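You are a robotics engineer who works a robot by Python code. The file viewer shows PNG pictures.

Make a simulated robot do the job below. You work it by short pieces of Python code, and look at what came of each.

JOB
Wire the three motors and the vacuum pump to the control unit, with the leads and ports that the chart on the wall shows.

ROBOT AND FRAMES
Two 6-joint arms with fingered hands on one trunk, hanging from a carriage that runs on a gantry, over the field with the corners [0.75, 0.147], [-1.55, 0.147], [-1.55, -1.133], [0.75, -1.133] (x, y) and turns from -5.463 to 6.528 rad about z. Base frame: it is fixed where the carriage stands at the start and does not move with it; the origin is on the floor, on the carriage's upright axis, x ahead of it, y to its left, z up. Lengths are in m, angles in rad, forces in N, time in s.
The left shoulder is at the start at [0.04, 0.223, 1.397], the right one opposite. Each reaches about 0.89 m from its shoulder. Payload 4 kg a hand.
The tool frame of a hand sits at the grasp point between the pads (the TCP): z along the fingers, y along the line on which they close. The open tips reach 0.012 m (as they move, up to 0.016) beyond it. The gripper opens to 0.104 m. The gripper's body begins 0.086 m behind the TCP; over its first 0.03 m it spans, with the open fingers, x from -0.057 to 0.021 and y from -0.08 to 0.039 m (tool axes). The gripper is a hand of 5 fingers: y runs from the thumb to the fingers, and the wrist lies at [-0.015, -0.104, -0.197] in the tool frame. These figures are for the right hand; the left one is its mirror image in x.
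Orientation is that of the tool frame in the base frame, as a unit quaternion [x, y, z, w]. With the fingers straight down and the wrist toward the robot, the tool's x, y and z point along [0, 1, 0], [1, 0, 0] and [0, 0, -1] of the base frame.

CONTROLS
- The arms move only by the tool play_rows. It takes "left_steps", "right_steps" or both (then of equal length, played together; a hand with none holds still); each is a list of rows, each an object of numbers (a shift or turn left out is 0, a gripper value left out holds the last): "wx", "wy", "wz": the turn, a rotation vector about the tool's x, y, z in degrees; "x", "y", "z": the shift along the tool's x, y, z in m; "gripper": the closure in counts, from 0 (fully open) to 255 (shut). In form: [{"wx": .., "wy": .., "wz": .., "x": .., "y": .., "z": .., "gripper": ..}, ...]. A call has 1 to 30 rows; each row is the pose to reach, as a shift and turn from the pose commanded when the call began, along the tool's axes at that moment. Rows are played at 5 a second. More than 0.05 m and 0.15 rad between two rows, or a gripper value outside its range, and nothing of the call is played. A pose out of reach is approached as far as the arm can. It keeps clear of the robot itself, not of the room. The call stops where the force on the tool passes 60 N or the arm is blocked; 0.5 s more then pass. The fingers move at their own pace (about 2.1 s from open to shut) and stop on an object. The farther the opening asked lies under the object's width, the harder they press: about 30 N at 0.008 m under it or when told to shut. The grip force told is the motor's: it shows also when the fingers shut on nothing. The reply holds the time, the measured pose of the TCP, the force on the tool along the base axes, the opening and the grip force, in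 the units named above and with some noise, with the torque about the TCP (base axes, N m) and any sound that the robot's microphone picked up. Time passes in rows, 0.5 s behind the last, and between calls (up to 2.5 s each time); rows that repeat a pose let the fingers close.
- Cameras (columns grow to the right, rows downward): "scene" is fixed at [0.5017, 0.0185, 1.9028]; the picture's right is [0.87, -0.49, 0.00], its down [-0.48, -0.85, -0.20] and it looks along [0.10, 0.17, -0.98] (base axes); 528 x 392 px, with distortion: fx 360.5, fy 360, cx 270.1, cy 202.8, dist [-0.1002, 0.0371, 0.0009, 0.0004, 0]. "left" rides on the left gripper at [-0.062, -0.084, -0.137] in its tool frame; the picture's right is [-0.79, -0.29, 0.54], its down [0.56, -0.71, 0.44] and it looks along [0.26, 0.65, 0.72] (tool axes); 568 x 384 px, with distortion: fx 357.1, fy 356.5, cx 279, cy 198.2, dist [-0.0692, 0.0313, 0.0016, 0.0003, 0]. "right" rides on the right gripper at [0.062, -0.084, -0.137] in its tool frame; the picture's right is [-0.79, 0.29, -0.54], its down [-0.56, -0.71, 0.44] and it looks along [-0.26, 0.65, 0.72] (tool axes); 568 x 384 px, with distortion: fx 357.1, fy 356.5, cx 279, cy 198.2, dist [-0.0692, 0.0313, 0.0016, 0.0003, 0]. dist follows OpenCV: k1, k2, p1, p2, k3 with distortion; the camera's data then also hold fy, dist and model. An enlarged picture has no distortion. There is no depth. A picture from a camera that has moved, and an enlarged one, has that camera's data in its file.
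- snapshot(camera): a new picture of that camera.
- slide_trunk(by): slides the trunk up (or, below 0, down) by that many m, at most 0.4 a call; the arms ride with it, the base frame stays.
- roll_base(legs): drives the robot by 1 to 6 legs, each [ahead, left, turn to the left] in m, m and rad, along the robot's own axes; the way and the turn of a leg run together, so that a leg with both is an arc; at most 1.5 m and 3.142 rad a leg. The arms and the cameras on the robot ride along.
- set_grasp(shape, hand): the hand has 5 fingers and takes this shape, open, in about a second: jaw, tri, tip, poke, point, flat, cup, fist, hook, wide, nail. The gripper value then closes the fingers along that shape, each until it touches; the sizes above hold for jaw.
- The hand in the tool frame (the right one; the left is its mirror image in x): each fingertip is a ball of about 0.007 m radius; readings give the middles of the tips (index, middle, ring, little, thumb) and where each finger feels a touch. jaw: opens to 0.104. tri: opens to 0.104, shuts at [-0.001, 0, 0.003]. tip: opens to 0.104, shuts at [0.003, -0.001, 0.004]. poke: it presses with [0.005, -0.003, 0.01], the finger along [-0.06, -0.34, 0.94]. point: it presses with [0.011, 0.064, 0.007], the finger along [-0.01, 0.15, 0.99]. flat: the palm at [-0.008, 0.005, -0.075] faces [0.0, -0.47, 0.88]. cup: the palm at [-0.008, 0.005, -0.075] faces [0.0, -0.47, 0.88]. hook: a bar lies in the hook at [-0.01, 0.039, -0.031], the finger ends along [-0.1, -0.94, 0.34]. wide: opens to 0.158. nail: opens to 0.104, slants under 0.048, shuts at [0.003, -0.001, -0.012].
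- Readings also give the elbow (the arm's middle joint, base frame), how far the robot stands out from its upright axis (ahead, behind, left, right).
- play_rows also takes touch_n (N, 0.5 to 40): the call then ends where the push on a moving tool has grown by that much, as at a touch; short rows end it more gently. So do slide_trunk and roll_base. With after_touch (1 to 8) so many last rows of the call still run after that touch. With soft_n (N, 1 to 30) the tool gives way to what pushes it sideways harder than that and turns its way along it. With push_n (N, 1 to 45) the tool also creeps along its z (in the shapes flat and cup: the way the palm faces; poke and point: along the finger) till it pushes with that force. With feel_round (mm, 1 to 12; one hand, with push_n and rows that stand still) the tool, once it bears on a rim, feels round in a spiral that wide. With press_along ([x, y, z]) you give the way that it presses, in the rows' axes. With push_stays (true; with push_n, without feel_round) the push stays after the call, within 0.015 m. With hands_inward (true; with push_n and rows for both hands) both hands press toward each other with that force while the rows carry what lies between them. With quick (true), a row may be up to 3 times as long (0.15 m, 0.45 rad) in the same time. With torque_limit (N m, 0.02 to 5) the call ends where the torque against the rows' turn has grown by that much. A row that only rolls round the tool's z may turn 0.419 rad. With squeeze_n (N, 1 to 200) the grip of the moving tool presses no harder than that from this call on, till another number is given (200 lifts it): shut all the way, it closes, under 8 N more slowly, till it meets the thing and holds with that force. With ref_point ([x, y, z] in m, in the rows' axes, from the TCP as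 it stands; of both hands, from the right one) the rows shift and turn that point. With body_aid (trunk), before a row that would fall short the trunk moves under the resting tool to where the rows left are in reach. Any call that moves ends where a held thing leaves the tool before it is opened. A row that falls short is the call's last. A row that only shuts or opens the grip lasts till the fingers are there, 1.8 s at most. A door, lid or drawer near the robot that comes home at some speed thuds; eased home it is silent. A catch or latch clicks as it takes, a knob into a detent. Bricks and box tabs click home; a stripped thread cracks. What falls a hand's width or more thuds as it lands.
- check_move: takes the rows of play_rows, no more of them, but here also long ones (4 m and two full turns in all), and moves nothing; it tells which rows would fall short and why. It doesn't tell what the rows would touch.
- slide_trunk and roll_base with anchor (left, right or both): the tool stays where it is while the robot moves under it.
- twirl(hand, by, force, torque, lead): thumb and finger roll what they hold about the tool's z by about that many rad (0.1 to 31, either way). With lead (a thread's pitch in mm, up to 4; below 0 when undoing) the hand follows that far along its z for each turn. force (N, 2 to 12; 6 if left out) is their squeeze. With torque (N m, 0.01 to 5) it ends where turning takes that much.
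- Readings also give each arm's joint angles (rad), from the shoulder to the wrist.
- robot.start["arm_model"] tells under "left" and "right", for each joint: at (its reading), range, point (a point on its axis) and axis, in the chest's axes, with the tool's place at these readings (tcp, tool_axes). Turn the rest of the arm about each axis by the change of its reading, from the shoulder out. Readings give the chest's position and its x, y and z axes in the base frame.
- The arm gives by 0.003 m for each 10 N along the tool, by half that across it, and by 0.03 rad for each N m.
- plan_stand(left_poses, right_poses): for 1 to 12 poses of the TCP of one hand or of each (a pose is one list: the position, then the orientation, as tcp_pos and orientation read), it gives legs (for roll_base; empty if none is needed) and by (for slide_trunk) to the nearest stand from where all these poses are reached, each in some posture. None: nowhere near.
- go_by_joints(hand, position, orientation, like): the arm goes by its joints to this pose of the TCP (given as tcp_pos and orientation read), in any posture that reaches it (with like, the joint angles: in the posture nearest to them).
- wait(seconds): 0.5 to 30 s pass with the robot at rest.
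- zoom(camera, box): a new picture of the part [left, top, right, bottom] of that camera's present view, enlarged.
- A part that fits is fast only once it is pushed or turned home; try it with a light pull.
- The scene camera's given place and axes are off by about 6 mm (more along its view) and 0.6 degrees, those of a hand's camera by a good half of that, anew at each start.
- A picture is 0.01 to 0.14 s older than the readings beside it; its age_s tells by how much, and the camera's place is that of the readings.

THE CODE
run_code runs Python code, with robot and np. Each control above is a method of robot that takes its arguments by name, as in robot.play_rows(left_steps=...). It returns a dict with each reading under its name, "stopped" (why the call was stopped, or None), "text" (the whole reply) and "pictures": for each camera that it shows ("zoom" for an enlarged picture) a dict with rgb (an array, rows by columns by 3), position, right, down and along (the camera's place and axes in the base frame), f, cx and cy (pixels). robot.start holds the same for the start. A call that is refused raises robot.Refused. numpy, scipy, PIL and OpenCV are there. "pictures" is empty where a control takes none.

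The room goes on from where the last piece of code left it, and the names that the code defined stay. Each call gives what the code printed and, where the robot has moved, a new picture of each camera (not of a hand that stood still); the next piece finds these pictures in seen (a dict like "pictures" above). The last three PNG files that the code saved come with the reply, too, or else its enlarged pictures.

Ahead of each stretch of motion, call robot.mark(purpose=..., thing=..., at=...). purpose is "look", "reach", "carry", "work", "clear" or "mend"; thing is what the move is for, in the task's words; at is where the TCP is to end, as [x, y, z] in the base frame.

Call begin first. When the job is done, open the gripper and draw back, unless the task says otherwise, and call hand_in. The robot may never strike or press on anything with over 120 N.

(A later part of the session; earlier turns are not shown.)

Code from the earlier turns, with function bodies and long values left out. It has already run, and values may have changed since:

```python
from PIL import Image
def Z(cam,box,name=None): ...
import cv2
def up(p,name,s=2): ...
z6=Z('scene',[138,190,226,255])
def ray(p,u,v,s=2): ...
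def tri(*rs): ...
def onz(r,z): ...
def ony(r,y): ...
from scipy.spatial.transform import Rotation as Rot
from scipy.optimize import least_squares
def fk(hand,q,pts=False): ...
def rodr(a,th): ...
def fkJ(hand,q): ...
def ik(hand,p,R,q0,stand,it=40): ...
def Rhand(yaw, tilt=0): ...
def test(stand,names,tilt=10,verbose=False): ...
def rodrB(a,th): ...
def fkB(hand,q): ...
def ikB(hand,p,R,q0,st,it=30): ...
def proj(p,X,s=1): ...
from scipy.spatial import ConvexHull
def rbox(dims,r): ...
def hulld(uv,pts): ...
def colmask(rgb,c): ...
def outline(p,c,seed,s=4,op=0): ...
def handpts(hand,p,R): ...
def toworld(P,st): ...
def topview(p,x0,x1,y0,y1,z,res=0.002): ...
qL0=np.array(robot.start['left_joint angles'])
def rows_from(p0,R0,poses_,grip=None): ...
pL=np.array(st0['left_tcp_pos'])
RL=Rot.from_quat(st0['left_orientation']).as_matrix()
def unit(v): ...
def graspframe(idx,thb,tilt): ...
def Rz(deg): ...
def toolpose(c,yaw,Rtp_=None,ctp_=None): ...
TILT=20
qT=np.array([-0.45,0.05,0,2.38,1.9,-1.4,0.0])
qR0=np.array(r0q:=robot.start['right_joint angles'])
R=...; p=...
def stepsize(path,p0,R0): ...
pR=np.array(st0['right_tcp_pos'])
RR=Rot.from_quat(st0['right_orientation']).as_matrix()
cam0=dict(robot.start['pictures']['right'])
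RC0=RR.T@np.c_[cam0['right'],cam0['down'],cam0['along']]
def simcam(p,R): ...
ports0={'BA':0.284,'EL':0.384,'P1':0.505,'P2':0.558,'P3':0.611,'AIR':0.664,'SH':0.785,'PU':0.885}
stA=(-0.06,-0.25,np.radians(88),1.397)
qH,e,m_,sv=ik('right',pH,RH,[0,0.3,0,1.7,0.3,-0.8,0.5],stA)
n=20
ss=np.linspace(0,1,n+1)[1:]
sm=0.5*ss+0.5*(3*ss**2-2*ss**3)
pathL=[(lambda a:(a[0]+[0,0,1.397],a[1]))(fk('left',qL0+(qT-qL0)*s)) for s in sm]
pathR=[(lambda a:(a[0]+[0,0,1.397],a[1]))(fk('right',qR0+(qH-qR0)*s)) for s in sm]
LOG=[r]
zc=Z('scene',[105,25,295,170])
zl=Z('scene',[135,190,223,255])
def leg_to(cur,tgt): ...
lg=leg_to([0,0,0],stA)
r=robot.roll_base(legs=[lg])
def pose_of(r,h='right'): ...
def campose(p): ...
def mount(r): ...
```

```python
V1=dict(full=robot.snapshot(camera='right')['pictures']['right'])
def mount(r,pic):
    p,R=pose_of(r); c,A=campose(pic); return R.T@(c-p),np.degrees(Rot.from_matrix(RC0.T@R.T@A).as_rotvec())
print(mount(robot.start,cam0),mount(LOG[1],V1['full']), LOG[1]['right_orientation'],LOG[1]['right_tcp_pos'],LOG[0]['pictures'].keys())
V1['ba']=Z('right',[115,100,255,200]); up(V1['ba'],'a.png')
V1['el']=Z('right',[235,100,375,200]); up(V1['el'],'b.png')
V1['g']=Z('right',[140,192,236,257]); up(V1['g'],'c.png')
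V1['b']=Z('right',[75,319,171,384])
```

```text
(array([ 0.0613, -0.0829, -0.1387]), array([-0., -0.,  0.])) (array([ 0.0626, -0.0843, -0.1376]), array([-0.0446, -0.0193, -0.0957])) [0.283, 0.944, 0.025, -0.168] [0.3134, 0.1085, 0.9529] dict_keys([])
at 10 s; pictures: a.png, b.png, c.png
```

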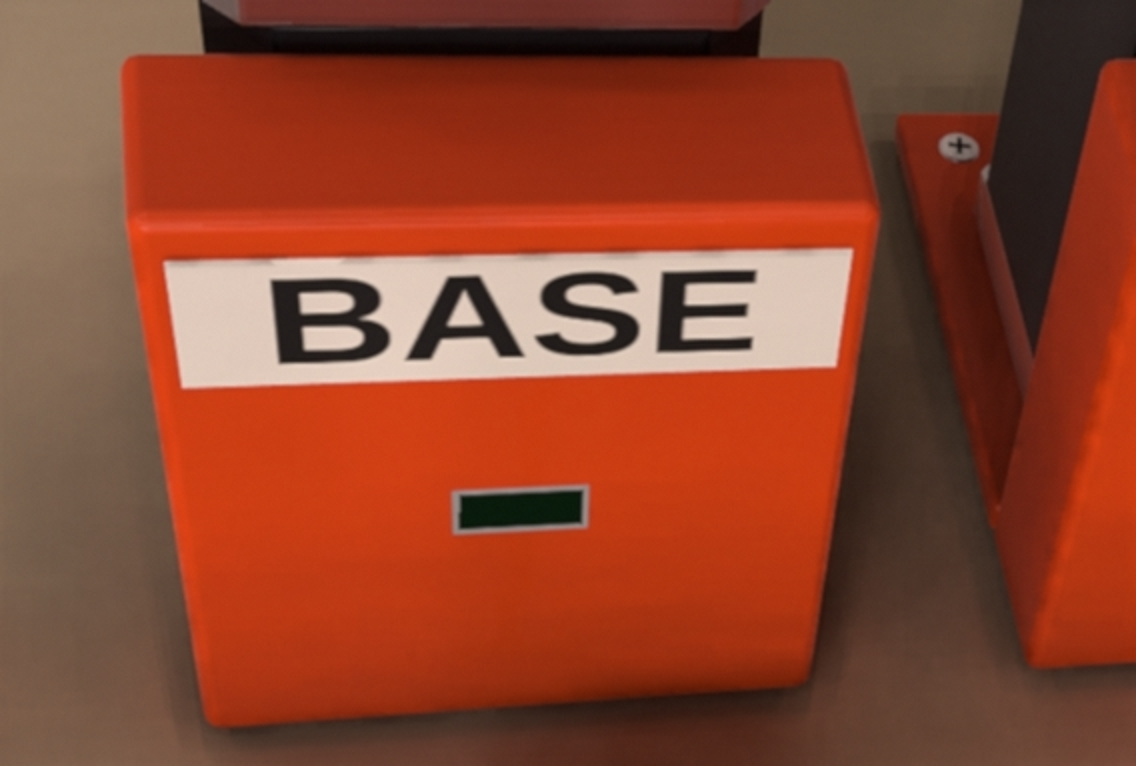

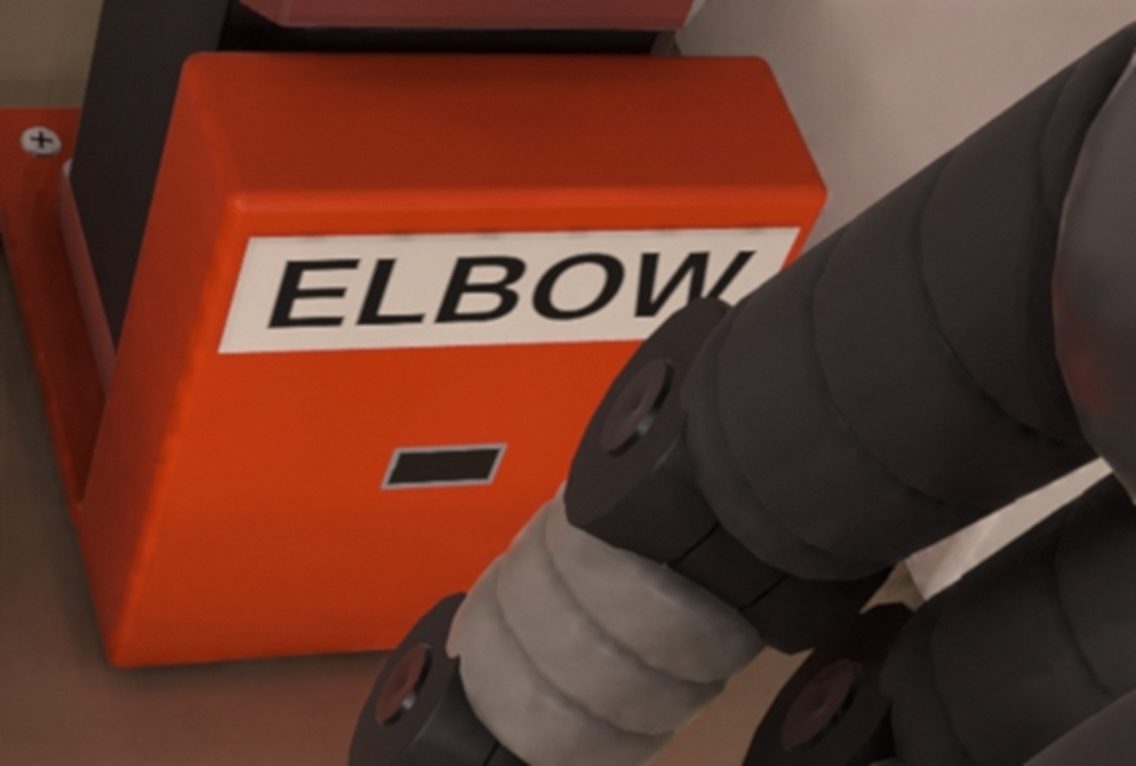

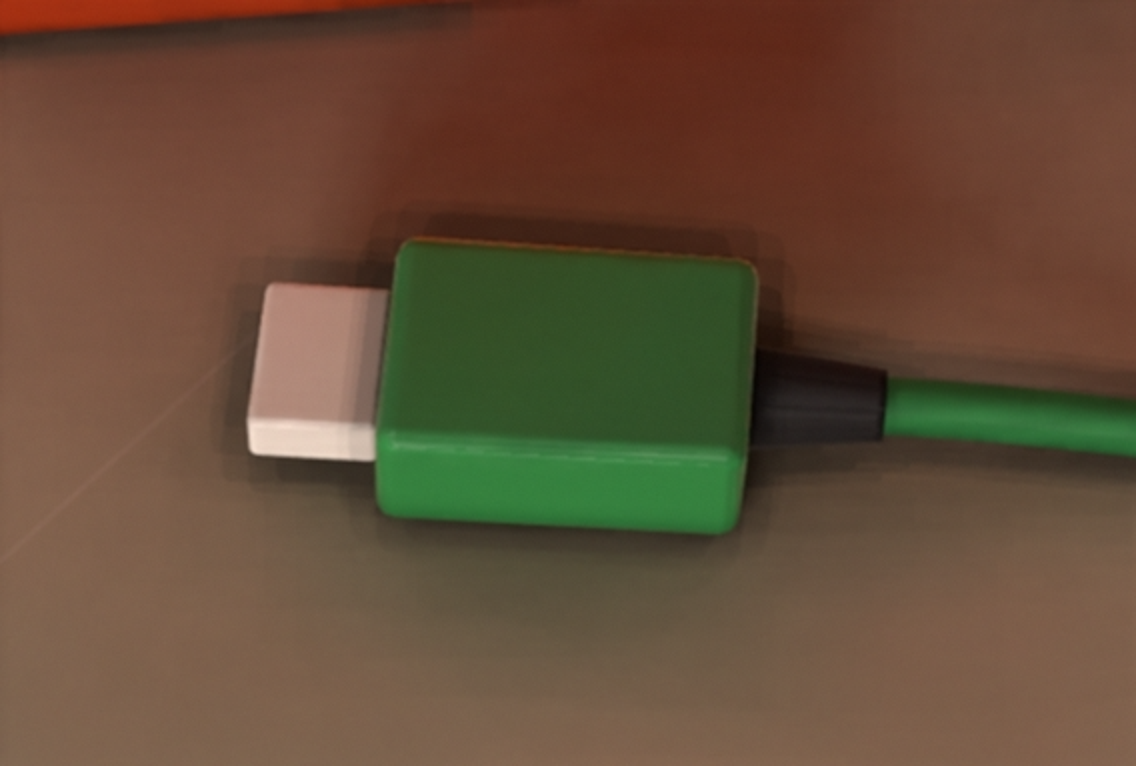

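```python
from scipy.ndimage import map_coordinates, gaussian_filter
from PIL import ImageDraw
def refine_poly(p,corners,chan,s=2,w=3.0,sign=-1,sig=0.8,skip=()):
    # corners in s-times coordinates, clockwise on the picture; sign: change of chan going outward
    img=gaussian_filter(chan(p['rgb'].astype(float)),sig)
    C=(np.array(corners,float)+0.5)/s-0.5; cen=C.mean(0); n=len(C)
    for it in range(2):
        L=[]
        for i in range(n):
            a,b=C[i],C[(i+1)%n]; t=unit(b-a); nr=np.array([t[1],-t[0]]); nr*=np.sign(nr@((a+b)/2-cen))
            ln=np.linalg.norm(b-a); ts=np.linspace(min(2.5,0.25*ln),ln-min(2.5,0.25*ln),max(6,int(ln)))
            o=np.arange(-w,w+.01,0.1); P=a+ts[:,None,None]*t+o[None,:,None]*nr
            v=map_coordinates(img,[P[...,1],P[...,0]],order=3,mode='nearest'); g=sign*np.gradient(v,axis=1)
            k=g.argmax(1); gm=g.max(1); off=o[k]; m=(gm>0.5*np.percentile(gm,70))&(k>0)&(k<len(o)-1)
            if m.sum()<3 or i in skip: co=np.zeros(2)
            else:
                co=least_squares(lambda c:c[0]+c[1]*(ts[m]-ln/2)/ln-off[m],[np.median(off[m]),0],loss='cauchy',f_scale=0.2).x
            L.append((a+nr*(co[0]-co[1]/2),b+nr*(co[0]+co[1]/2)))
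        def X(l1,l2):
            h=np.cross(np.cross([*l1[0],1],[*l1[1],1]),np.cross([*l2[0],1],[*l2[1],1])); return h[:2]/h[2]
        C=np.array([X(L[i-1],L[i]) for i in range(n)])
    return C   # native pixel coordinates
blue=lambda a:a[...,2]
def show(p,name,pts=(),polys=(),s=2,gain=1.0):
    im=Image.fromarray(np.clip(p['rgb']*gain,0,255).astype(np.uint8)); im=im.resize((im.width*s,im.height*s),Image.BICUBIC); d=ImageDraw.Draw(im)
    for q in pts:
        u,v=(np.array(q)+0.5)*s-0.5; d.line([u-4,v,u+4,v],fill=(0,255,255)); d.line([u,v-4,u,v+4],fill=(0,255,255))
    for P in polys:
        P=(np.array(P)+0.5)*s-0.5; d.line([tuple(x) for x in list(P)+[P[0]]],fill=(255,255,0))
    im.save(name)
OB=[]   # (view id, picture, feature name, u, v)
def addq(vid,p,name,C,use=(0,1,2,3)):
    for i in use: OB.append((vid,p,name+str(i),*C[i]))
c1=refine_poly(V1['ba'],[(164,261),(853,248),(836,367),(182,388)],blue); addq(1,V1['ba'],'BAl',c1)
c2=refine_poly(V1['ba'],[(452,491),(589,484),(587,527),(454,535)],blue,w=1.5); addq(1,V1['ba'],'BAp',c2)
c3=refine_poly(V1['el'],[(248,238),(800,227),(770,337),(219,353)],blue); addq(1,V1['el'],'ELl',c3,(0,1,3))
c4=refine_poly(V1['el'],[(395,449),(508,443),(492,484),(381,490)],blue,w=1.5); addq(1,V1['el'],'ELp',c4)
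for p,c in ((V1['ba'],c1),(V1['ba'],c2),(V1['el'],c3),(V1['el'],c4)):
    P=np.array([ony(ray(p,*q,s=1),0.254) for q in c]); print(P[:,[0,2]].round(4).tolist(),P.mean(0))
print('bottom corners',onz(ray(V1['ba'],208,728),0.82),onz(ray(V1['ba'],812,684),0.82),onz(ray(V1['el'],112,668),0.82))
print('plug top',[onz(ray(V1['g'],*q),0.832) for q in [(402,240),(756,260),(747,455),(380,438)]])
print(tri(ray(V1['ba'],520,510),ray(z6,347,626)),tri(ray(V1['el'],444,466),ray(z6,705,425)))
show(V1['ba'],'a.png',polys=[c1,c2]); up(zl,'b.png')
```

```text
[[0.2486, 0.899], [0.3174, 0.8993], [0.3175, 0.8804], [0.2488, 0.8801]] [0.2831 0.254  0.8897]
[[0.2756, 0.8617], [0.2909, 0.8617], [0.2909, 0.8535], [0.2756, 0.8535]] [0.2833 0.254  0.8576]
[[0.3525, 0.8995], [0.4214, 0.8999], [0.4215, 0.8809], [0.3526, 0.8806]] [0.387  0.254  0.8902]
[[0.3795, 0.8622], [0.3949, 0.8622], [0.395, 0.854], [0.3794, 0.8539]] [0.3872 0.254  0.8581]
bottom corners [0.2467 0.2527 0.82  ] [0.3205 0.253  0.82  ] [0.3499 0.253  0.82  ]
plug top [array([0.2769, 0.2229, 0.832 ]), array([0.3025, 0.2184, 0.832 ]), array([0.2995, 0.2016, 0.832 ]), array([0.2738, 0.2062, 0.832 ])]
(array([0.2839, 0.2486, 0.8629]), [np.float64(1.5), np.float64(1.5)]) (array([0.3843, 0.2491, 0.864 ]), [np.float64(0.1), np.float64(0.1)])
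at 10 s; pictures: a.png, b.png
```

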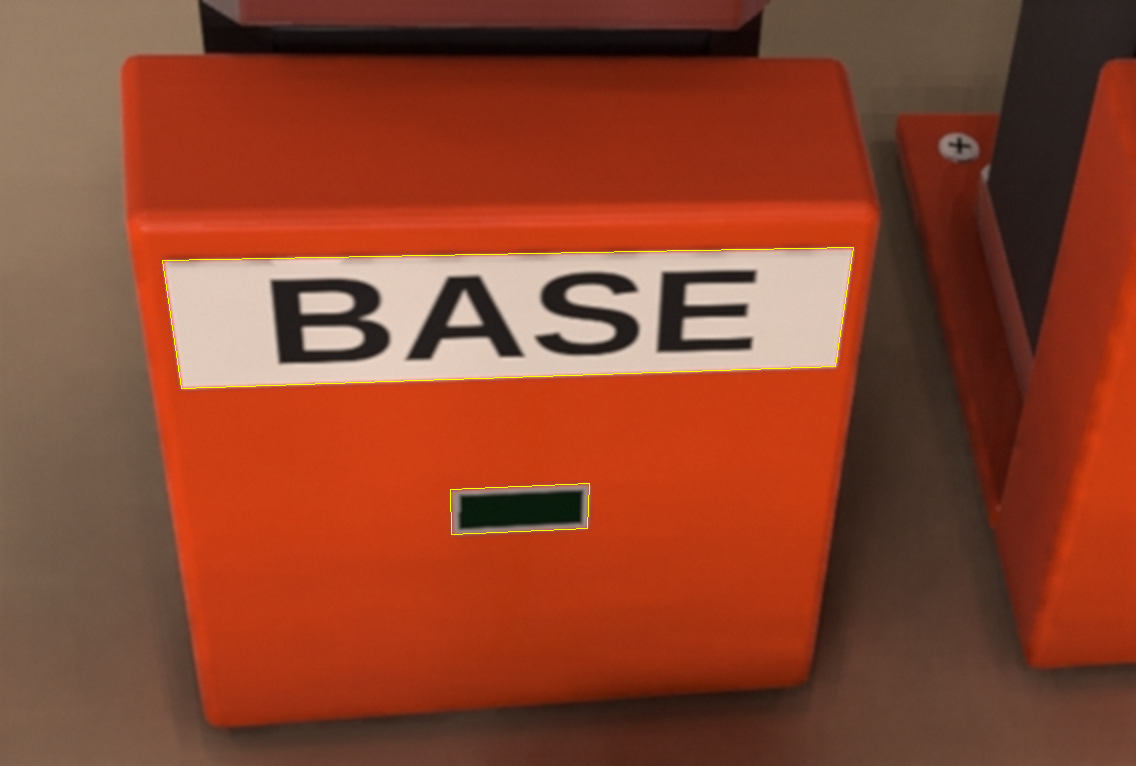

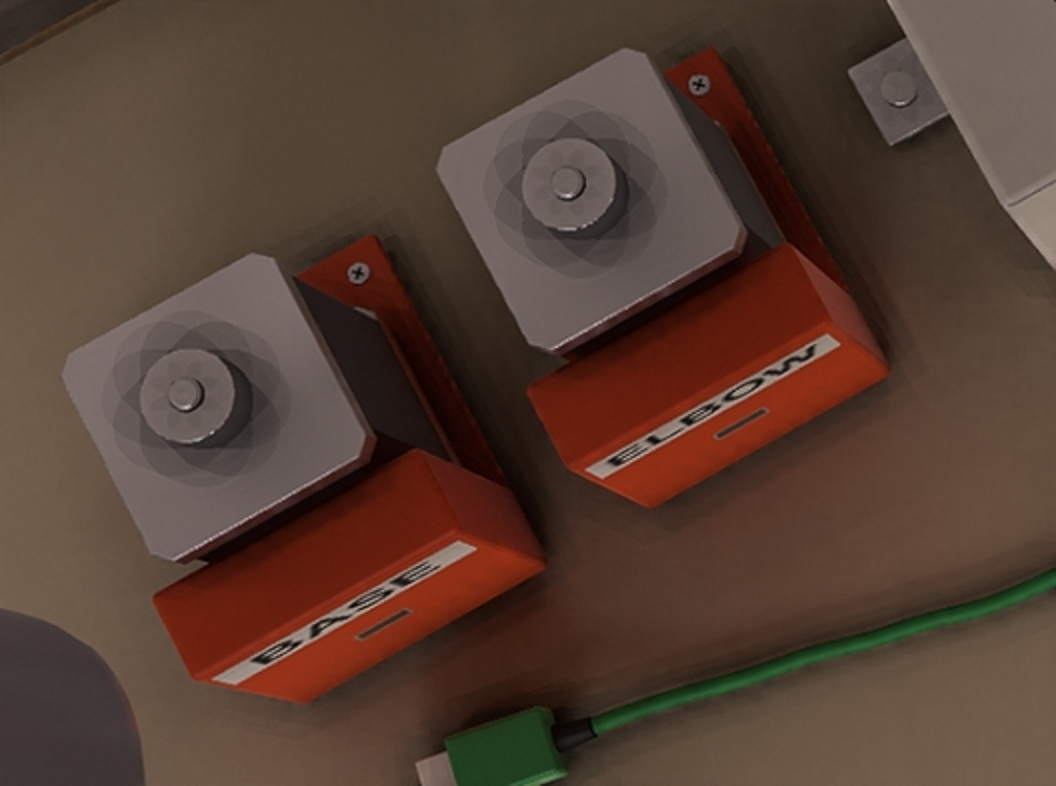

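```python
from scipy.spatial.transform import Slerp
CUR={'r':LOG[-1]}
TCn=np.array([0.062,-0.084,-0.137])
def est_pose(r,pic=None):
    p,R=pose_of(r)
    if pic is None: return p,R
    c,A=campose(pic); R2=Rot.from_matrix(A@RC0.T)
    Rm=Rot.concatenate([Rot.from_matrix(R),R2]).mean().as_matrix()
    return 0.5*(p+c-Rm@TCn),Rm
def spline_path(way,vmax=0.035,wmax=0.11,ease=True,nmin=2):
    # way: list of (p,R), first = start. smooth path through the points
    from scipy.interpolate import PchipInterpolator
    P=np.array([w[0] for w in way]); Rs=Rot.from_matrix(np.array([w[1] for w in way]))
    seg=[max(np.linalg.norm(P[i+1]-P[i])/(way[i+1][2] if len(way[i+1])>2 else vmax),(Rs[i].inv()*Rs[i+1]).magnitude()/wmax,1e-3) for i in range(len(way)-1)]
    T=np.r_[0,np.cumsum(seg)]; n=max(nmin,int(np.ceil(T[-1]*(1.15 if ease else 1))))
    s=np.linspace(0,1,n+1)[1:]
    if ease: s=0.65*s+0.35*(3*s**2-2*s**3)
    tt=np.clip(s*T[-1],0,T[-1])
    pp=PchipInterpolator(T,P)(tt) if len(way)>2 else P[0]+(P[1]-P[0])*(tt/T[-1])[:,None]
    RRs=Slerp(T,Rs)(tt).as_matrix()
    return list(zip(pp,RRs))
def brief(r):
    print('t',r['clock'],'stopped',r['stopped'],'tcp',r['right_tcp_pos'],'F',r['right_ft_force'],'M',r['right_moment'],'w',r['right_width'],'ff',r['right_finger_force'])
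    print('  tips',r['right_fingertips'][0],r['right_fingertips'][4],'q',r['right_joint angles'],'chest',r['chest position'])
    known=('clock','left_','right_tcp','right_orient','right_ft_force','right_moment','right_width','right_finger_force','right_shape','right_fingertips','right_joint','right_elbow','trunk travel','robot x','stands out','chest','left joints')
    for l in r['text'].split('\n'):
        if not l.startswith(known): print('  >',l)
def play(path,grip=None,start=None,**kw):
    p0,R0=start if start is not None else CUR['pose']
    r=robot.play_rows(right_steps=rows_from(p0,R0,path,grip),**kw)
    after(r); return r
def after(r):
    CUR['r']=r; LOG.append(r)
    pic=robot.snapshot(camera='right')['pictures']['right']; CUR['pic']=pic; CUR['pose']=est_pose(r,pic); brief(r)
def move(way,grip=None,**kw):
    sp={k:kw.pop(k) for k in('vmax','wmax','ease','nmin') if k in kw}
    path=spline_path([CUR['pose']]+list(way),**sp)
    if grip is not None and hasattr(grip,'__len__') and len(grip)==2: grip=np.linspace(grip[0],grip[1],len(path))
    return play(path,grip,**kw)
CUR['pose']=est_pose(LOG[-1],V1['full'])
Rtp,ctp=graspframe([0.0068,0.0145,0.0042],[0,-0.015,0.003],TILT)
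tgt=toolpose([0.293,0.196,0.885],170)
robot.mark(purpose="reach",thing="left plug of the green lead",at=[0.293,0.207,0.838])
r=move([tgt],grip=(166,176))
print(CUR['pose'][0]-tgt[0])
V2=dict(full=CUR['pic'])
for nm,X in (('BAp',[0.283,0.248,0.863]),('ELp',[0.384,0.248,0.863]),('plug',[0.289,0.209,0.836])): print(nm,proj(V2['full'],X))
```

```text
t 11.2 stopped None tcp [0.2947, 0.1957, 0.8871] F [-0.6, -0.5, -0.3] M [0.0, 0.02, -0.01] w 0.0318 ff 0.0
  tips [0.0074, 0.0219, 0.0044] [-0.0006, -0.0236, 0.0028] q [-0.148, 0.332, 0.0, 1.826, 0.319, -0.977, 0.572] chest [-0.0603, -0.2492, 1.3963]
  > right joints allow a turn about the tool's z of: [1.92, -2.443]
[-0.0019  0.0008  0.0001]
BAp [[238.5512 206.8851]]
ELp [[387.7255 215.743 ]]
plug [[243.5124 285.5391]]
at 11 s; pictures: scene, right
```

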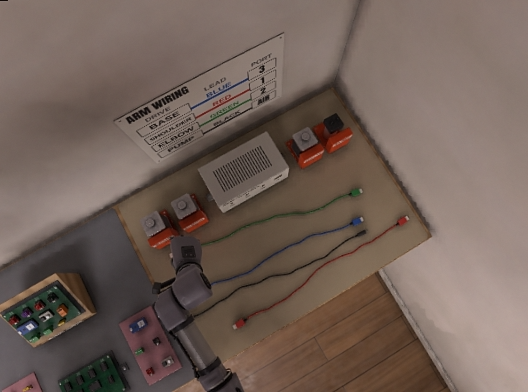

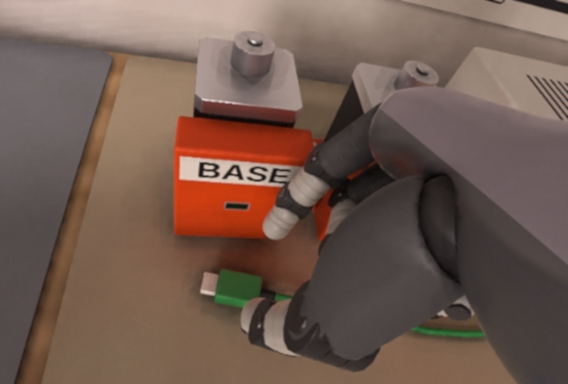

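```python
V2['ba']=Z('right',[165,125,315,240]); up(V2['ba'],'a.png')
V2['g']=Z('right',[188,255,284,320]); up(V2['g'],'b.png')
V2['top']=Z('right',[180,15,460,125]); up(V2['top'],'c.png')
print(mount(CUR['r'],V2['full']))
```

```text
(array([ 0.061 , -0.0842, -0.1379]), array([-0.0469,  0.0906, -0.085 ]))
at 11 s; pictures: a.png, b.png, c.png
```

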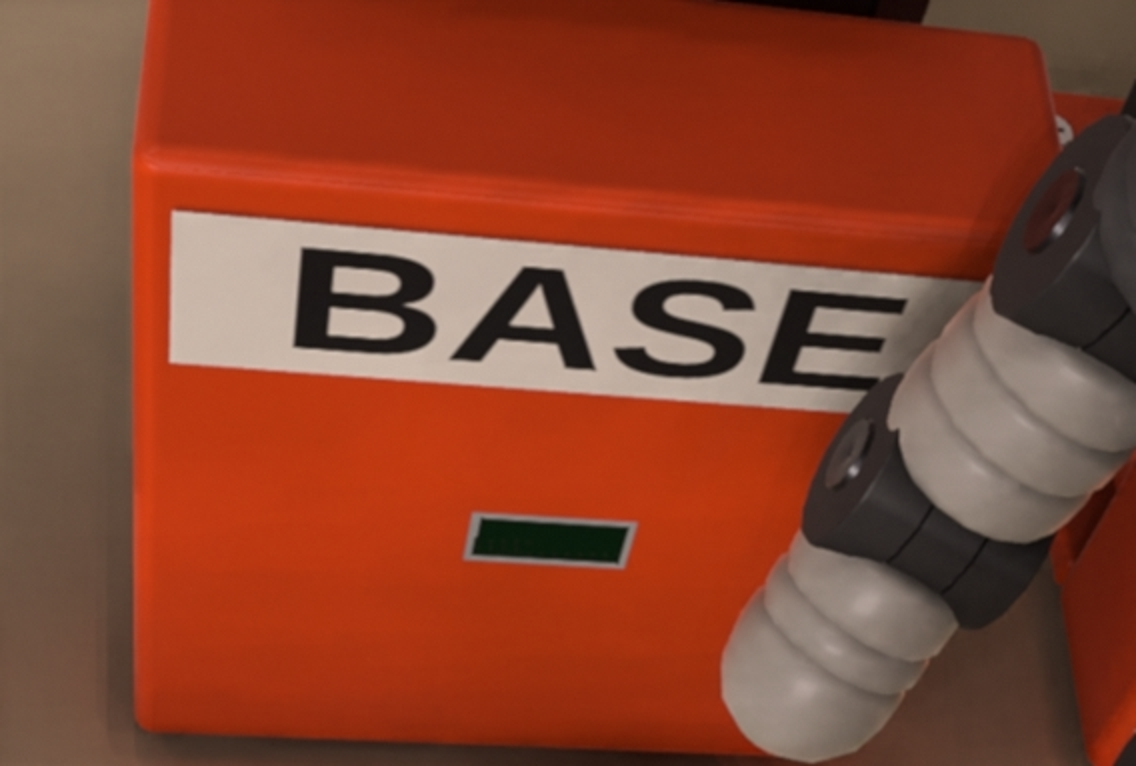

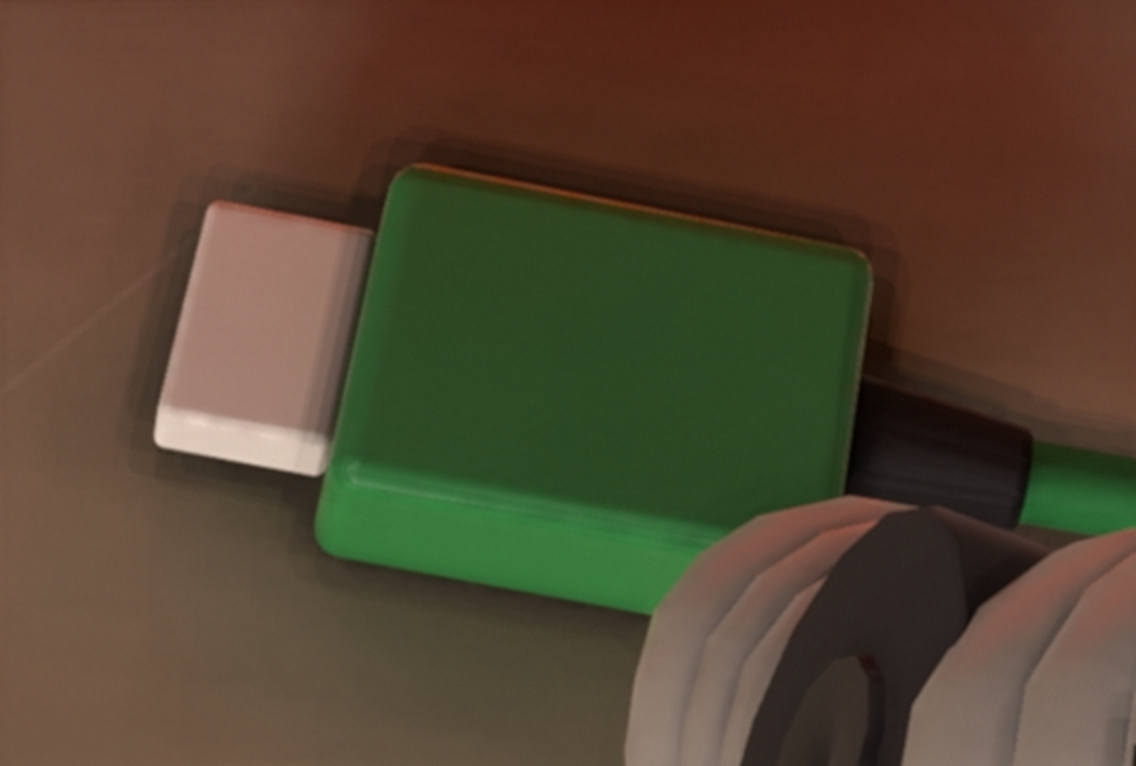

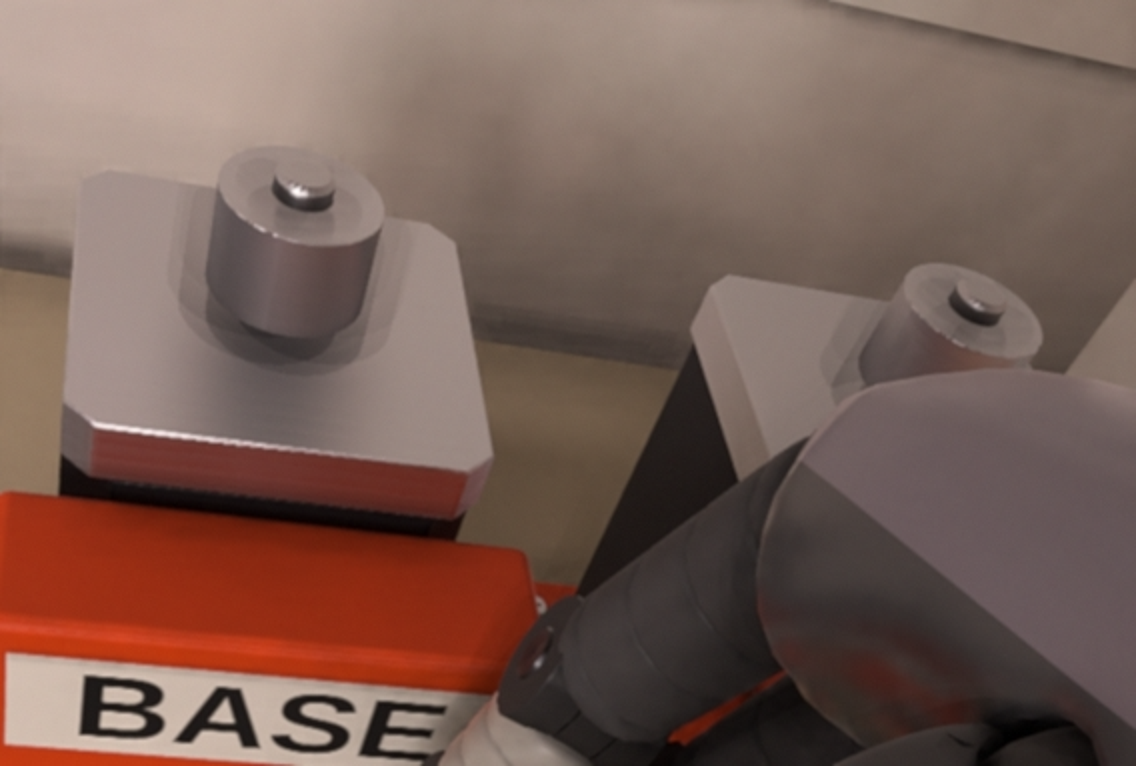

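```python
RCn=np.array([[-0.79,0.29,-0.54],[-0.56,-0.71,0.44],[-0.26,0.65,0.72]]).T
# precise nominal mount from the readings so far
_ms=[Rot.from_matrix(pose_of(a)[1].T@campose(b)[1]) for a,b in ((robot.start,cam0),(LOG[1],V1['full']),(LOG[2],V2['full']))]
RC0=Rot.concatenate(_ms).mean().as_matrix()
PAR={}; PRI={}
def par(name,val,sig):
    PAR[name]=np.array(val,float).ravel(); PRI[name]=(PAR[name].copy(),np.broadcast_to(np.array(sig,float),PAR[name].shape).copy())
VIEW={}
def addview(vid,r=None,pic=None):
    r=r or CUR['r']; pic=pic or CUR['pic']
    VIEW[vid]=est_pose(r,pic); par('v%s'%vid,np.zeros(6),[0.0005]*3+[0.001]*3)
def rv(v): return Rot.from_rotvec(v).as_matrix()
def tool_of(vid,P=None):
    P=P or PAR; p,R=VIEW[vid]; d=P['v%s'%vid]; return p+d[:3],rv(d[3:])@R
def cam_of(vid,pic,P=None):
    P=P or PAR; p,R=tool_of(vid,P); m=P['mount']
    c={k:pic[k] for k in('f','cx','cy','fy','dist','rgb') if k in pic}
    c['position']=p+R@(TCn+m[:3]); A=R@rv(m[3:])@RC0; c['right'],c['down'],c['along']=A.T; return c
par('mount',np.zeros(6),[0.0025]*3+[0.0045]*3)
par('Y',[0.248],0.01); par('Zp',[0.864],0.01); par('Zt',[0.829],0.01)
par('body',[0.025,0.0175,0.0115],0.002); par('tip',[0.0085,0.012,0.0045],0.002)
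par('frame',[0.0148,0.0078],0.002); par('label',[0.066,0.018,0.031,0.0002],[0.005,0.003,0.005,0.0002])
for k,x_ in ports0.items(): par('x'+k,[x_],0.01)
# objects: give centre, axes, dims, radius
def plugpose(name,P):
    v=P[name]
    if name.startswith('T'): return np.array([v[0],v[1],P['Zt'][0]+v[5]+(P['barrel'][1] if 'k' in name else P['body'][2])/2]),rodr([0,0,1],v[2])@rv([v[3],v[4],0])
    return v[:3],HR[name]@rv(v[3:])
HR={}
def prim(kind,name,vid,P):
    if kind=='frame': return np.array([P['x'+name][0],P['Y'][0],P['Zp'][0]]),np.eye(3),np.array([P['frame'][0],0,P['frame'][1]]),0.
    if kind=='label': l=P['label']; return np.array([P['x'+name][0],P['Y'][0]-l[3],P['Zp'][0]+l[2]]),np.eye(3),np.array([l[0],0,l[1]]),0.
    c,R=plugpose(name,P)
    if name.startswith('H'):
        p,Rt_=tool_of(vid,P); c=p+Rt_@c; R=Rt_@R
    if kind=='body': return c,R,P['body'],0.0012
    if kind=='tip': return c+R[:,0]*(P['body'][0]+P['tip'][0])/2,R,P['tip'],0.0004
def model_pts(e,P):
    c,R,d,r_=prim(e['kind'],e['name'],e['vid'],P)
    return c+(e['c']*np.maximum(d/2-r_,0)+r_*e['s'])@R.T
EDG={}
def handmask(uv,cam):
    # True where the hand hides the scene (polygon in the plain picture)
    return np.zeros(len(uv),bool)
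def extract(kind,name,vid,pic,w=4.0,test=None,excl=None,key=None,step=2.0,gmin=4):
    cam=cam_of(vid,pic); c,R,d,r_=prim(kind,name,vid,PAR); h=np.maximum(d/2-r_,0)
    eye=R.T@(cam['position']-c); Cs=[];Ss=[];Ts=[]
    for ax in range(3):
        if d[ax]==0: continue
        o1,o2=[i for i in range(3) if i!=ax]
        for s1 in(-1,1):
            for s2 in(-1,1):
                if kind in('frame','label'):
                    if (o1==1 and s1==1) or (o2==1 and s2==1): continue
                elif (eye[o1]*s1>d[o1]/2)==(eye[o2]*s2>d[o2]/2): continue
                if kind=='tip' and ax!=0 and s1==-1: continue
                cc=np.zeros(3); cc[o1]=s1; cc[o2]=s2; t=np.eye(3)[ax]
                a,b=proj(cam,[c+R@((cc-t)*h),c+R@((cc+t)*h)]); n=int(np.clip(np.linalg.norm(b-a)/step,3,25))
                for u in np.linspace(-0.85,0.85,n):
                    c2=cc+t*u; s=unit(np.cross(t,c2*h-eye)); s*=np.sign(s@(cc*(d>0))) 
                    Cs.append(c2);Ss.append(s);Ts.append(t)
    e=dict(kind=kind,name=name,vid=vid,pic=pic,c=np.array(Cs),s=np.array(Ss))
    X=model_pts(e,PAR); uv=proj(cam,X); tt=proj(cam,X+1e-4*np.array(Ts)@R.T)-uv; tt/=np.linalg.norm(tt,axis=1)[:,None]
    nr=np.c_[tt[:,1],-tt[:,0]]; nr*=np.sign(((proj(cam,X+1e-4*e['s']@R.T)-uv)*nr).sum(1))[:,None]
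    img=gaussian_filter(pic['rgb'].astype(float),(0.7,0.7,0)); o=np.arange(-w-3,w+3.01,0.2)
    Pp=uv[:,None]+o[None,:,None]*nr[:,None]
    v=np.mean([np.stack([map_coordinates(img[...,k],[Pp[...,1]+j*tt[:,1:2],Pp[...,0]+j*tt[:,0:1]],order=1,mode='nearest') for k in range(3)],-1) for j in(-1,0,1)],0)
    v=gaussian_filter(v,(0,2,0))
    g=test(v)
    g[:,np.abs(o)>w]=0; k=g.argmax(1); gm=g.max(1); pt=uv+o[k][:,None]*nr
    Hh,Ww=pic['rgb'].shape[:2]
    m=(gm>gmin)&(np.abs(o[k])<w-0.1)&(pt[:,0]>3)&(pt[:,0]<Ww-4)&(pt[:,1]>3)&(pt[:,1]<Hh-4)
    if excl is not None:
        for poly in excl:
            m&=np.array([cv2.pointPolygonTest(((np.array(poly,np.float32)+.5)/2-.5),(float(a),float(b)),False)<0 for a,b in pt])
    e.update(c=e['c'][m],s=e['s'][m],pt=pt[m],n=nr[m]); EDG[key or (kind,name,vid,id(pic))]=e; return e
def sh(a,k): return np.roll(a,-k,axis=1)
def t_blue(v): return -np.gradient(v[...,2],axis=1)*5
def t_body(c):
    def f(v):
        m=colmask(v,c); g=np.linalg.norm(np.gradient(v,axis=1),axis=2)*5
        return g*((sh(m,-12)>0)&(sh(m,10)<0))
    return f
def t_tip(v):
    L=v[...,2]; g=np.abs(np.gradient(L,axis=1))*5; ins=sh(v,-10)
    return g*((ins.min(-1)>55)&(ins.max(-1)<2.0*ins.min(-1)))
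def resid_e(e,P):
    return ((proj(cam_of(e['vid'],e['pic'],P),model_pts(e,P))-e['pt'])*e['n']).sum(1)
EXTRA=[]
def deps(e):
    return {'mount','v%s'%e['vid'],e['name'],'x'+e['name'],'Y','Zp','Zt','body','tip','frame','label','barrel','pin','ring','uframe','Yu','Zu','hole'}
def solve(free=None,edges=None,iters=6,verbose=True):
    free=[k for k in (free or PAR) if k in PAR]; es=[e for e in (edges or EDG.values()) if len(e['pt']) and deps(e)&set(free)]
    off={};n=0
    for k in free: off[k]=n; n+=len(PAR[k])
    for it in range(iters):
        A=np.zeros((n,n)); b=np.zeros(n)
        for k in free:
            i=off[k]; m,s=PRI[k]; j=np.arange(i,i+len(m)); A[j,j]+=1/s**2; b[j]+=(m-PAR[k])/s**2
        items=[(lambda P,e=e:resid_e(e,P),[k for k in free if k in deps(e)],e) for e in es]+[(f,[k for k in ks if k in free],None) for f,ks in EXTRA]
        for fn,ks,e in items:
            if not ks: continue
            r0=fn(PAR); J=[];ix=[]
            for k in ks:
                for j in range(len(PAR[k])):
                    P=dict(PAR); P[k]=PAR[k].copy(); P[k][j]+=1e-6; J.append((fn(P)-r0)/1e-6); ix.append(off[k]+j)
            J=np.array(J).T
            if e is None: wt=np.ones(len(r0))
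            else:
                sc_=0.4*max(1,6/(it+1)**1.5); wt=1/(1+(r0/sc_)**2)/0.4**2*min(1,12/len(r0))
            A[np.ix_(ix,ix)]+=J.T@(wt[:,None]*J); b[ix]-=J.T@(wt*r0)
        dx=np.linalg.solve(A,b)
        for k in free: PAR[k]=PAR[k]+dx[off[k]:off[k]+len(PAR[k])]
    C=np.linalg.inv(A); sd=np.sqrt(np.diag(C))
    if verbose:
        for k in free:
            s=sd[off[k]:off[k]+len(PAR[k])]
            if verbose is True and (s>0.99*PRI[k][1]).all(): continue
            if verbose is not True and k not in verbose: continue
            print(k,(PAR[k]*1000).round(2),'+-',(s*1000).round(2))
        print('res',[(e['kind'][0]+e['name']+':'+str(e['vid']),len(e['pt']),round(float(np.median(np.abs(resid_e(e,PAR)))),2)) for e in es][-14:])
    return C,off
def draw(vid,pic,name,prims=(),s=2,gain=1.0):
    im=Image.fromarray(np.clip(pic['rgb']*gain,0,255).astype(np.uint8)); im=im.resize((im.width*s,im.height*s),Image.BICUBIC); d=ImageDraw.Draw(im); cam=cam_of(vid,pic)
    es=[e for e in EDG.values() if e['pic'] is pic]
    for kind,nm in set(list(prims)+[(e['kind'],e['name']) for e in es]):
        uv=proj(cam,hullpts(kind,nm,vid),s); h=ConvexHull(uv); d.line([tuple(uv[i]) for i in list(h.vertices)+[h.vertices[0]]],fill=(255,255,0))
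    for e in es:
        for q in e['pt']:
            u,v=(q+.5)*s-.5; d.ellipse([u-1.5,v-1.5,u+1.5,v+1.5],fill=(0,255,255))
    im.save(name)
def hullpts(kind,nm,vid):
    c,R,dd,r_=prim(kind,nm,vid,PAR); return c+rbox(dd,r_)@R.T
def addcorners(kind,name,vid,pic,C,use=(0,1,2,3)):
    cs=np.array([[-1,0,1],[1,0,1],[1,0,-1],[-1,0,-1.]])[list(use)]; C=np.array(C)[list(use)]
    EDG[(kind,name,vid,id(pic))]=dict(kind=kind,name=name,vid=vid,pic=pic,c=np.repeat(cs,2,0),s=np.zeros((2*len(cs),3)),pt=np.repeat(C,2,0),n=np.tile(np.eye(2),(len(cs),1)))
addview(1,LOG[1],V1['full']); addview(2,LOG[2],V2['full'])
addcorners('label','BA',1,V1['ba'],c1); addcorners('frame','BA',1,V1['ba'],c2); addcorners('label','EL',1,V1['el'],c3,(0,1,3)); addcorners('frame','EL',1,V1['el'],c4)
addcorners('label','BA',2,V2['ba'],refine_poly(V2['ba'],[(172,210),(980,281),(850,412),(169,362)],blue,skip=(1,)),(0,3))
addcorners('frame','BA',2,V2['ba'],refine_poly(V2['ba'],[(472,512),(638,522),(625,569),(463,561)],blue,w=1.5))
solve(iters=10);
print(tri(ray(cam_of(1,V1['g']),266,284),ray(cam_of(2,V2['g']),212,201)),tri(ray(cam_of(1,V1['g']),756,260),ray(cam_of(2,V2['g']),871,255)))
```

```text
mount [-1.71 -1.39 -0.41  5.61  4.88 -0.77] +- [2.21 2.12 2.41 2.92 1.87 1.55]
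Y [244.59] +- [2.55]
Zp [865.14] +- [2.96]
frame [14.82  7.91] +- [0.13 0.11]
label [66.37 18.26 31.17  0.09] +- [0.55 0.17 0.28 0.14]
xBA [280.86] +- [2.32]
xEL [381.13] +- [2.75]
v1 [-0.52 -0.11 -0.05 -0.    0.37  0.16] +- [0.41 0.46 0.45 0.96 0.91 0.94]
v2 [ 0.54  0.12  0.05 -0.02 -0.01 -0.02] +- [0.41 0.46 0.44 0.97 0.92 0.96]
res [('lBA:1', 8, 0.05), ('fBA:1', 8, 0.03), ('lEL:1', 6, 0.05), ('fEL:1', 8, 0.13), ('lBA:2', 4, 0.08), ('fBA:2', 8, 0.09)]
(array([0.2652, 0.216 , 0.8337]), [np.float64(0.1), np.float64(0.1)]) (array([0.2997, 0.2122, 0.8368]), [np.float64(0.1), np.float64(0.1)])
at 11 s; pictures: none, as the robot has not moved
```

```python
PAR['Zt'][:]=0.8255
par('TgL',[0.2865,0.2065,np.radians(170),0,0,0],[0.01,0.01,0.1,0.01,0.01,0.0002])
ex2=[[(600,766),(640,600),(740,500),(850,480),(1136,500),(1136,766)]]
def plug_edges(name,col,vid,pic,w,excl=None,tip=True):
    extract('body',name,vid,pic,w=w,test=t_body(col),excl=excl,gmin=1.5)
    if tip: extract('tip',name,vid,pic,w=w,test=t_tip,excl=excl,gmin=3)
for w in (14,5,3):
    plug_edges('TgL','g',1,V1['g'],w); plug_edges('TgL','g',2,V2['g'],w,ex2)
    solve(iters=6,verbose=(w==3))
draw(1,V1['g'],'a.png'); draw(2,V2['g'],'b.png')
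def ballring(vid,pic,c_tool,rad=0.007):
    p,R=tool_of(vid); cam=cam_of(vid,pic); X=p+R@np.array(c_tool); v=unit(X-cam['position']); a=unit(np.cross(v,[0,0,1.])); b=np.cross(v,a)
    return proj(cam,[X+rad*(a*np.cos(t)+b*np.sin(t)) for t in np.linspace(0,2*np.pi,40)])
V2['f']=Z('right',[215,205,405,340])
show(V2['f'],'c.png',polys=[ballring(2,V2['f'],CUR['r']['right_fingertips'][i]) for i in (0,4)])
```

```text
mount [-1.6  -1.4  -0.5   5.85  4.59 -0.74] +- [2.15 2.07 2.36 2.78 1.8  1.52]
Y [244.17] +- [2.44]
Zp [865.72] +- [2.81]
Zt [826.51] +- [2.9]
body [26.08 18.22 10.6 ] +- [0.2  0.25 0.45]
tip [ 9.01 12.04  4.75] +- [0.07 0.18 0.34]
frame [14.78  7.9 ] +- [0.13 0.1 ]
label [66.22 18.22 31.1   0.1 ] +- [0.51 0.17 0.27 0.14]
xBA [280.74] +- [2.25]
xEL [380.78] +- [2.63]
v1 [-0.53 -0.08 -0.06  0.06  0.57  0.16] +- [0.4  0.46 0.44 0.96 0.85 0.9 ]
v2 [ 0.55  0.09  0.06 -0.07 -0.23 -0.02] +- [0.4  0.46 0.44 0.96 0.86 0.91]
TgL [ 285.53  205.92 2948.66    2.24   -4.21   -0.  ] +- [2.26 2.3  2.66 9.72 4.96 0.2 ]
res [('lBA:1', 8, 0.03), ('fBA:1', 8, 0.04), ('lEL:1', 6, 0.06), ('fEL:1', 8, 0.13), ('lBA:2', 4, 0.08), ('fBA:2', 8, 0.11), ('bTgL:1', 126, 0.39), ('tTgL:1', 81, 0.17), ('bTgL:2', 85, 0.29), ('tTgL:2', 82, 0.04)]
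at 11 s; pictures: a.png, b.png, c.png
```

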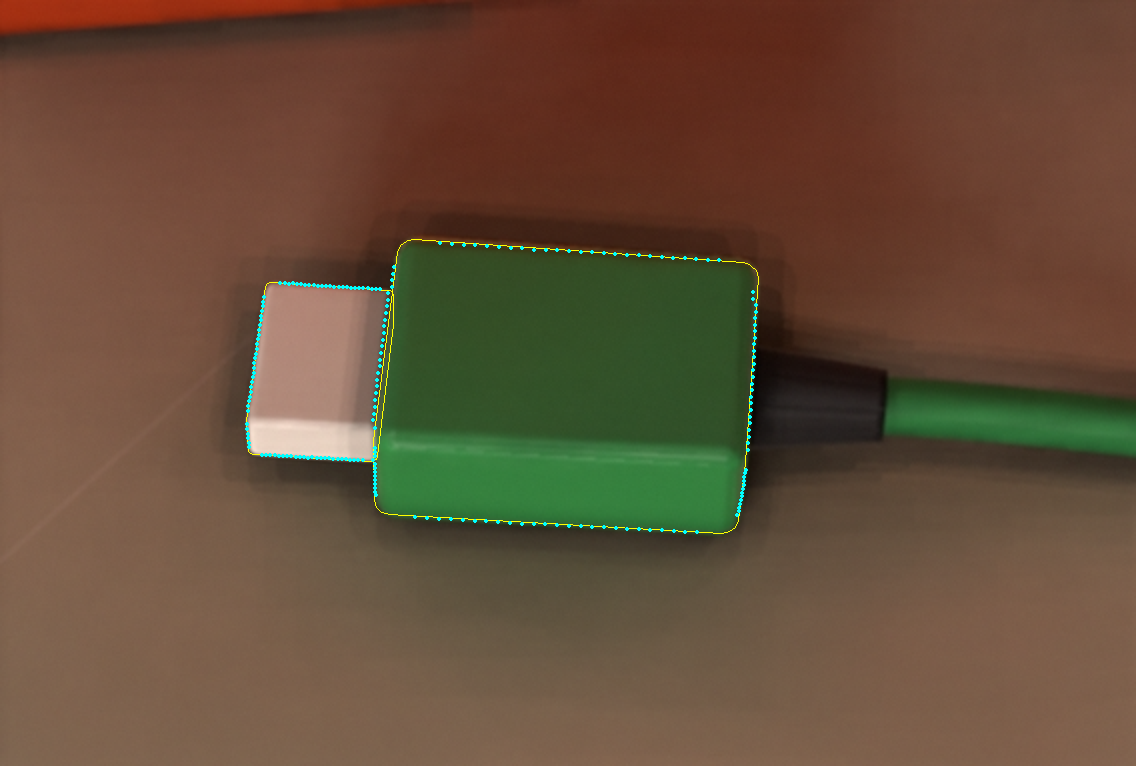

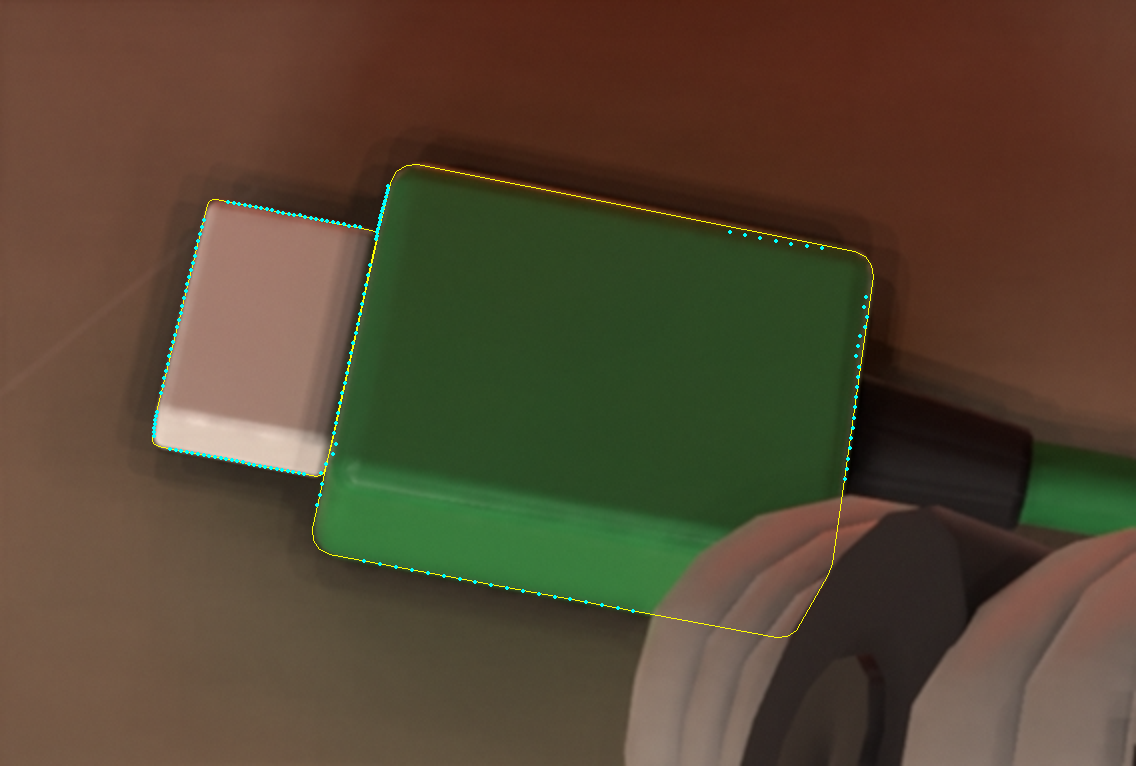

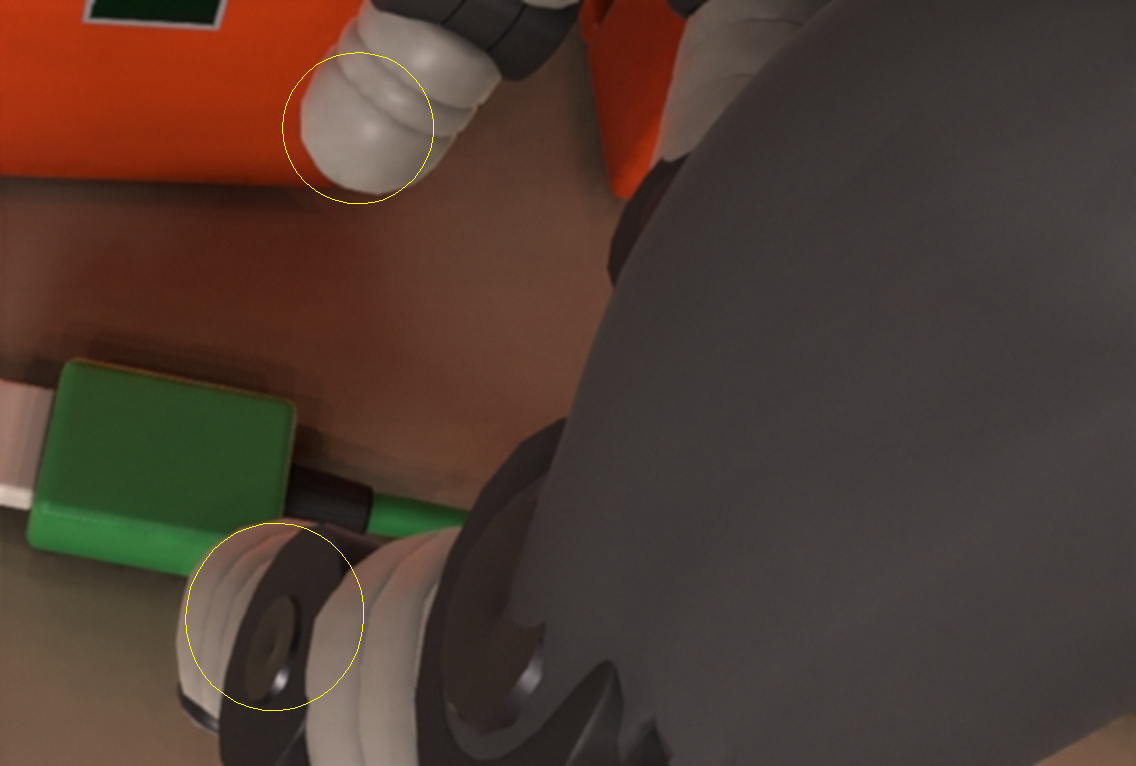

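```python
PRI['body']=(np.array([0.026,0.018,0.011]),np.array([0.00005,0.0001,0.0002])); PRI['tip']=(np.array([0.009,0.012,0.0045]),np.array([0.00005,0.00005,0.0001]))
EXTRA.append((lambda P:np.array([(P['xEL'][0]-P['xBA'][0]-0.1)/0.0002]),['xEL','xBA']))
solve(verbose=['mount','Y','Zp','Zt','body','tip','TgL','label','frame'])
def grasp_target(name,h,back=0.004):
    c,R=plugpose(name,PAR); yaw=np.degrees(PAR[name][2]); c=c-R[:,0]*back; c[2]=PAR['Zt'][0]+h
    return toolpose(c,yaw)
CUR['pose']=tool_of(2)
tgt=grasp_target('TgL',0.019); print(tgt[0])
mid=(tgt[0]+[0,-0.002,0.014],tgt[1])
r=move([mid,tgt],grip=(180,187),touch_n=4,vmax=0.01)
addview(3); V3=dict(full=CUR['pic'])
V3['g']=Z('right',[205,215,320,305]); V3['ba']=Z('right',[170,80,330,215])
draw(3,V3['g'],'a.png',[('body','TgL'),('tip','TgL')]); draw(3,V3['ba'],'b.png',[('frame','BA'),('label','BA')])
print(CUR['pose'][0]-tgt[0])
```

```text
mount [-1.42 -1.52 -0.42  6.03  4.43 -0.7 ] +- [2.08 2.05 2.33 2.76 1.8  1.5 ]
Y [243.93] +- [2.15]
Zp [865.92] +- [2.45]
Zt [826.87] +- [2.43]
body [26.   18.   10.95] +- [0.04 0.07 0.15]
tip [ 9.   12.05  4.6 ] +- [0.03 0.04 0.08]
frame [14.77  7.89] +- [0.06 0.09]
label [66.14 18.2  31.05  0.08] +- [0.13 0.1  0.16 0.14]
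TgL [ 285.26  205.56 2948.43   -0.23   -5.28   -0.  ] +- [2.08 2.15 2.47 9.15 4.42 0.2 ]
res [('lBA:1', 8, 0.05), ('fBA:1', 8, 0.05), ('lEL:1', 6, 0.06), ('fEL:1', 8, 0.13), ('lBA:2', 4, 0.07), ('fBA:2', 8, 0.12), ('bTgL:1', 126, 0.39), ('tTgL:1', 81, 0.06), ('bTgL:2', 85, 0.3), ('tTgL:2', 82, 0.09)]
[0.2933 0.2033 0.8481]
t 13.1 stopped None tcp [0.2918, 0.203, 0.8468] F [0.1, 0.5, 0.0] M [0.01, 0.02, -0.03] w 0.0292 ff 0.1
  tips [0.0072, 0.0207, 0.0042] [0.0, -0.0216, 0.0025] q [-0.113, 0.269, 0.0, 1.684, 0.286, -0.881, 0.527] chest [-0.0604, -0.2492, 1.3963]
  > right joints allow a turn about the tool's z of: [2.793, -2.967]
[-0.0007 -0.0005 -0.0002]
at 13 s; pictures: scene, right, a.png, b.png
```

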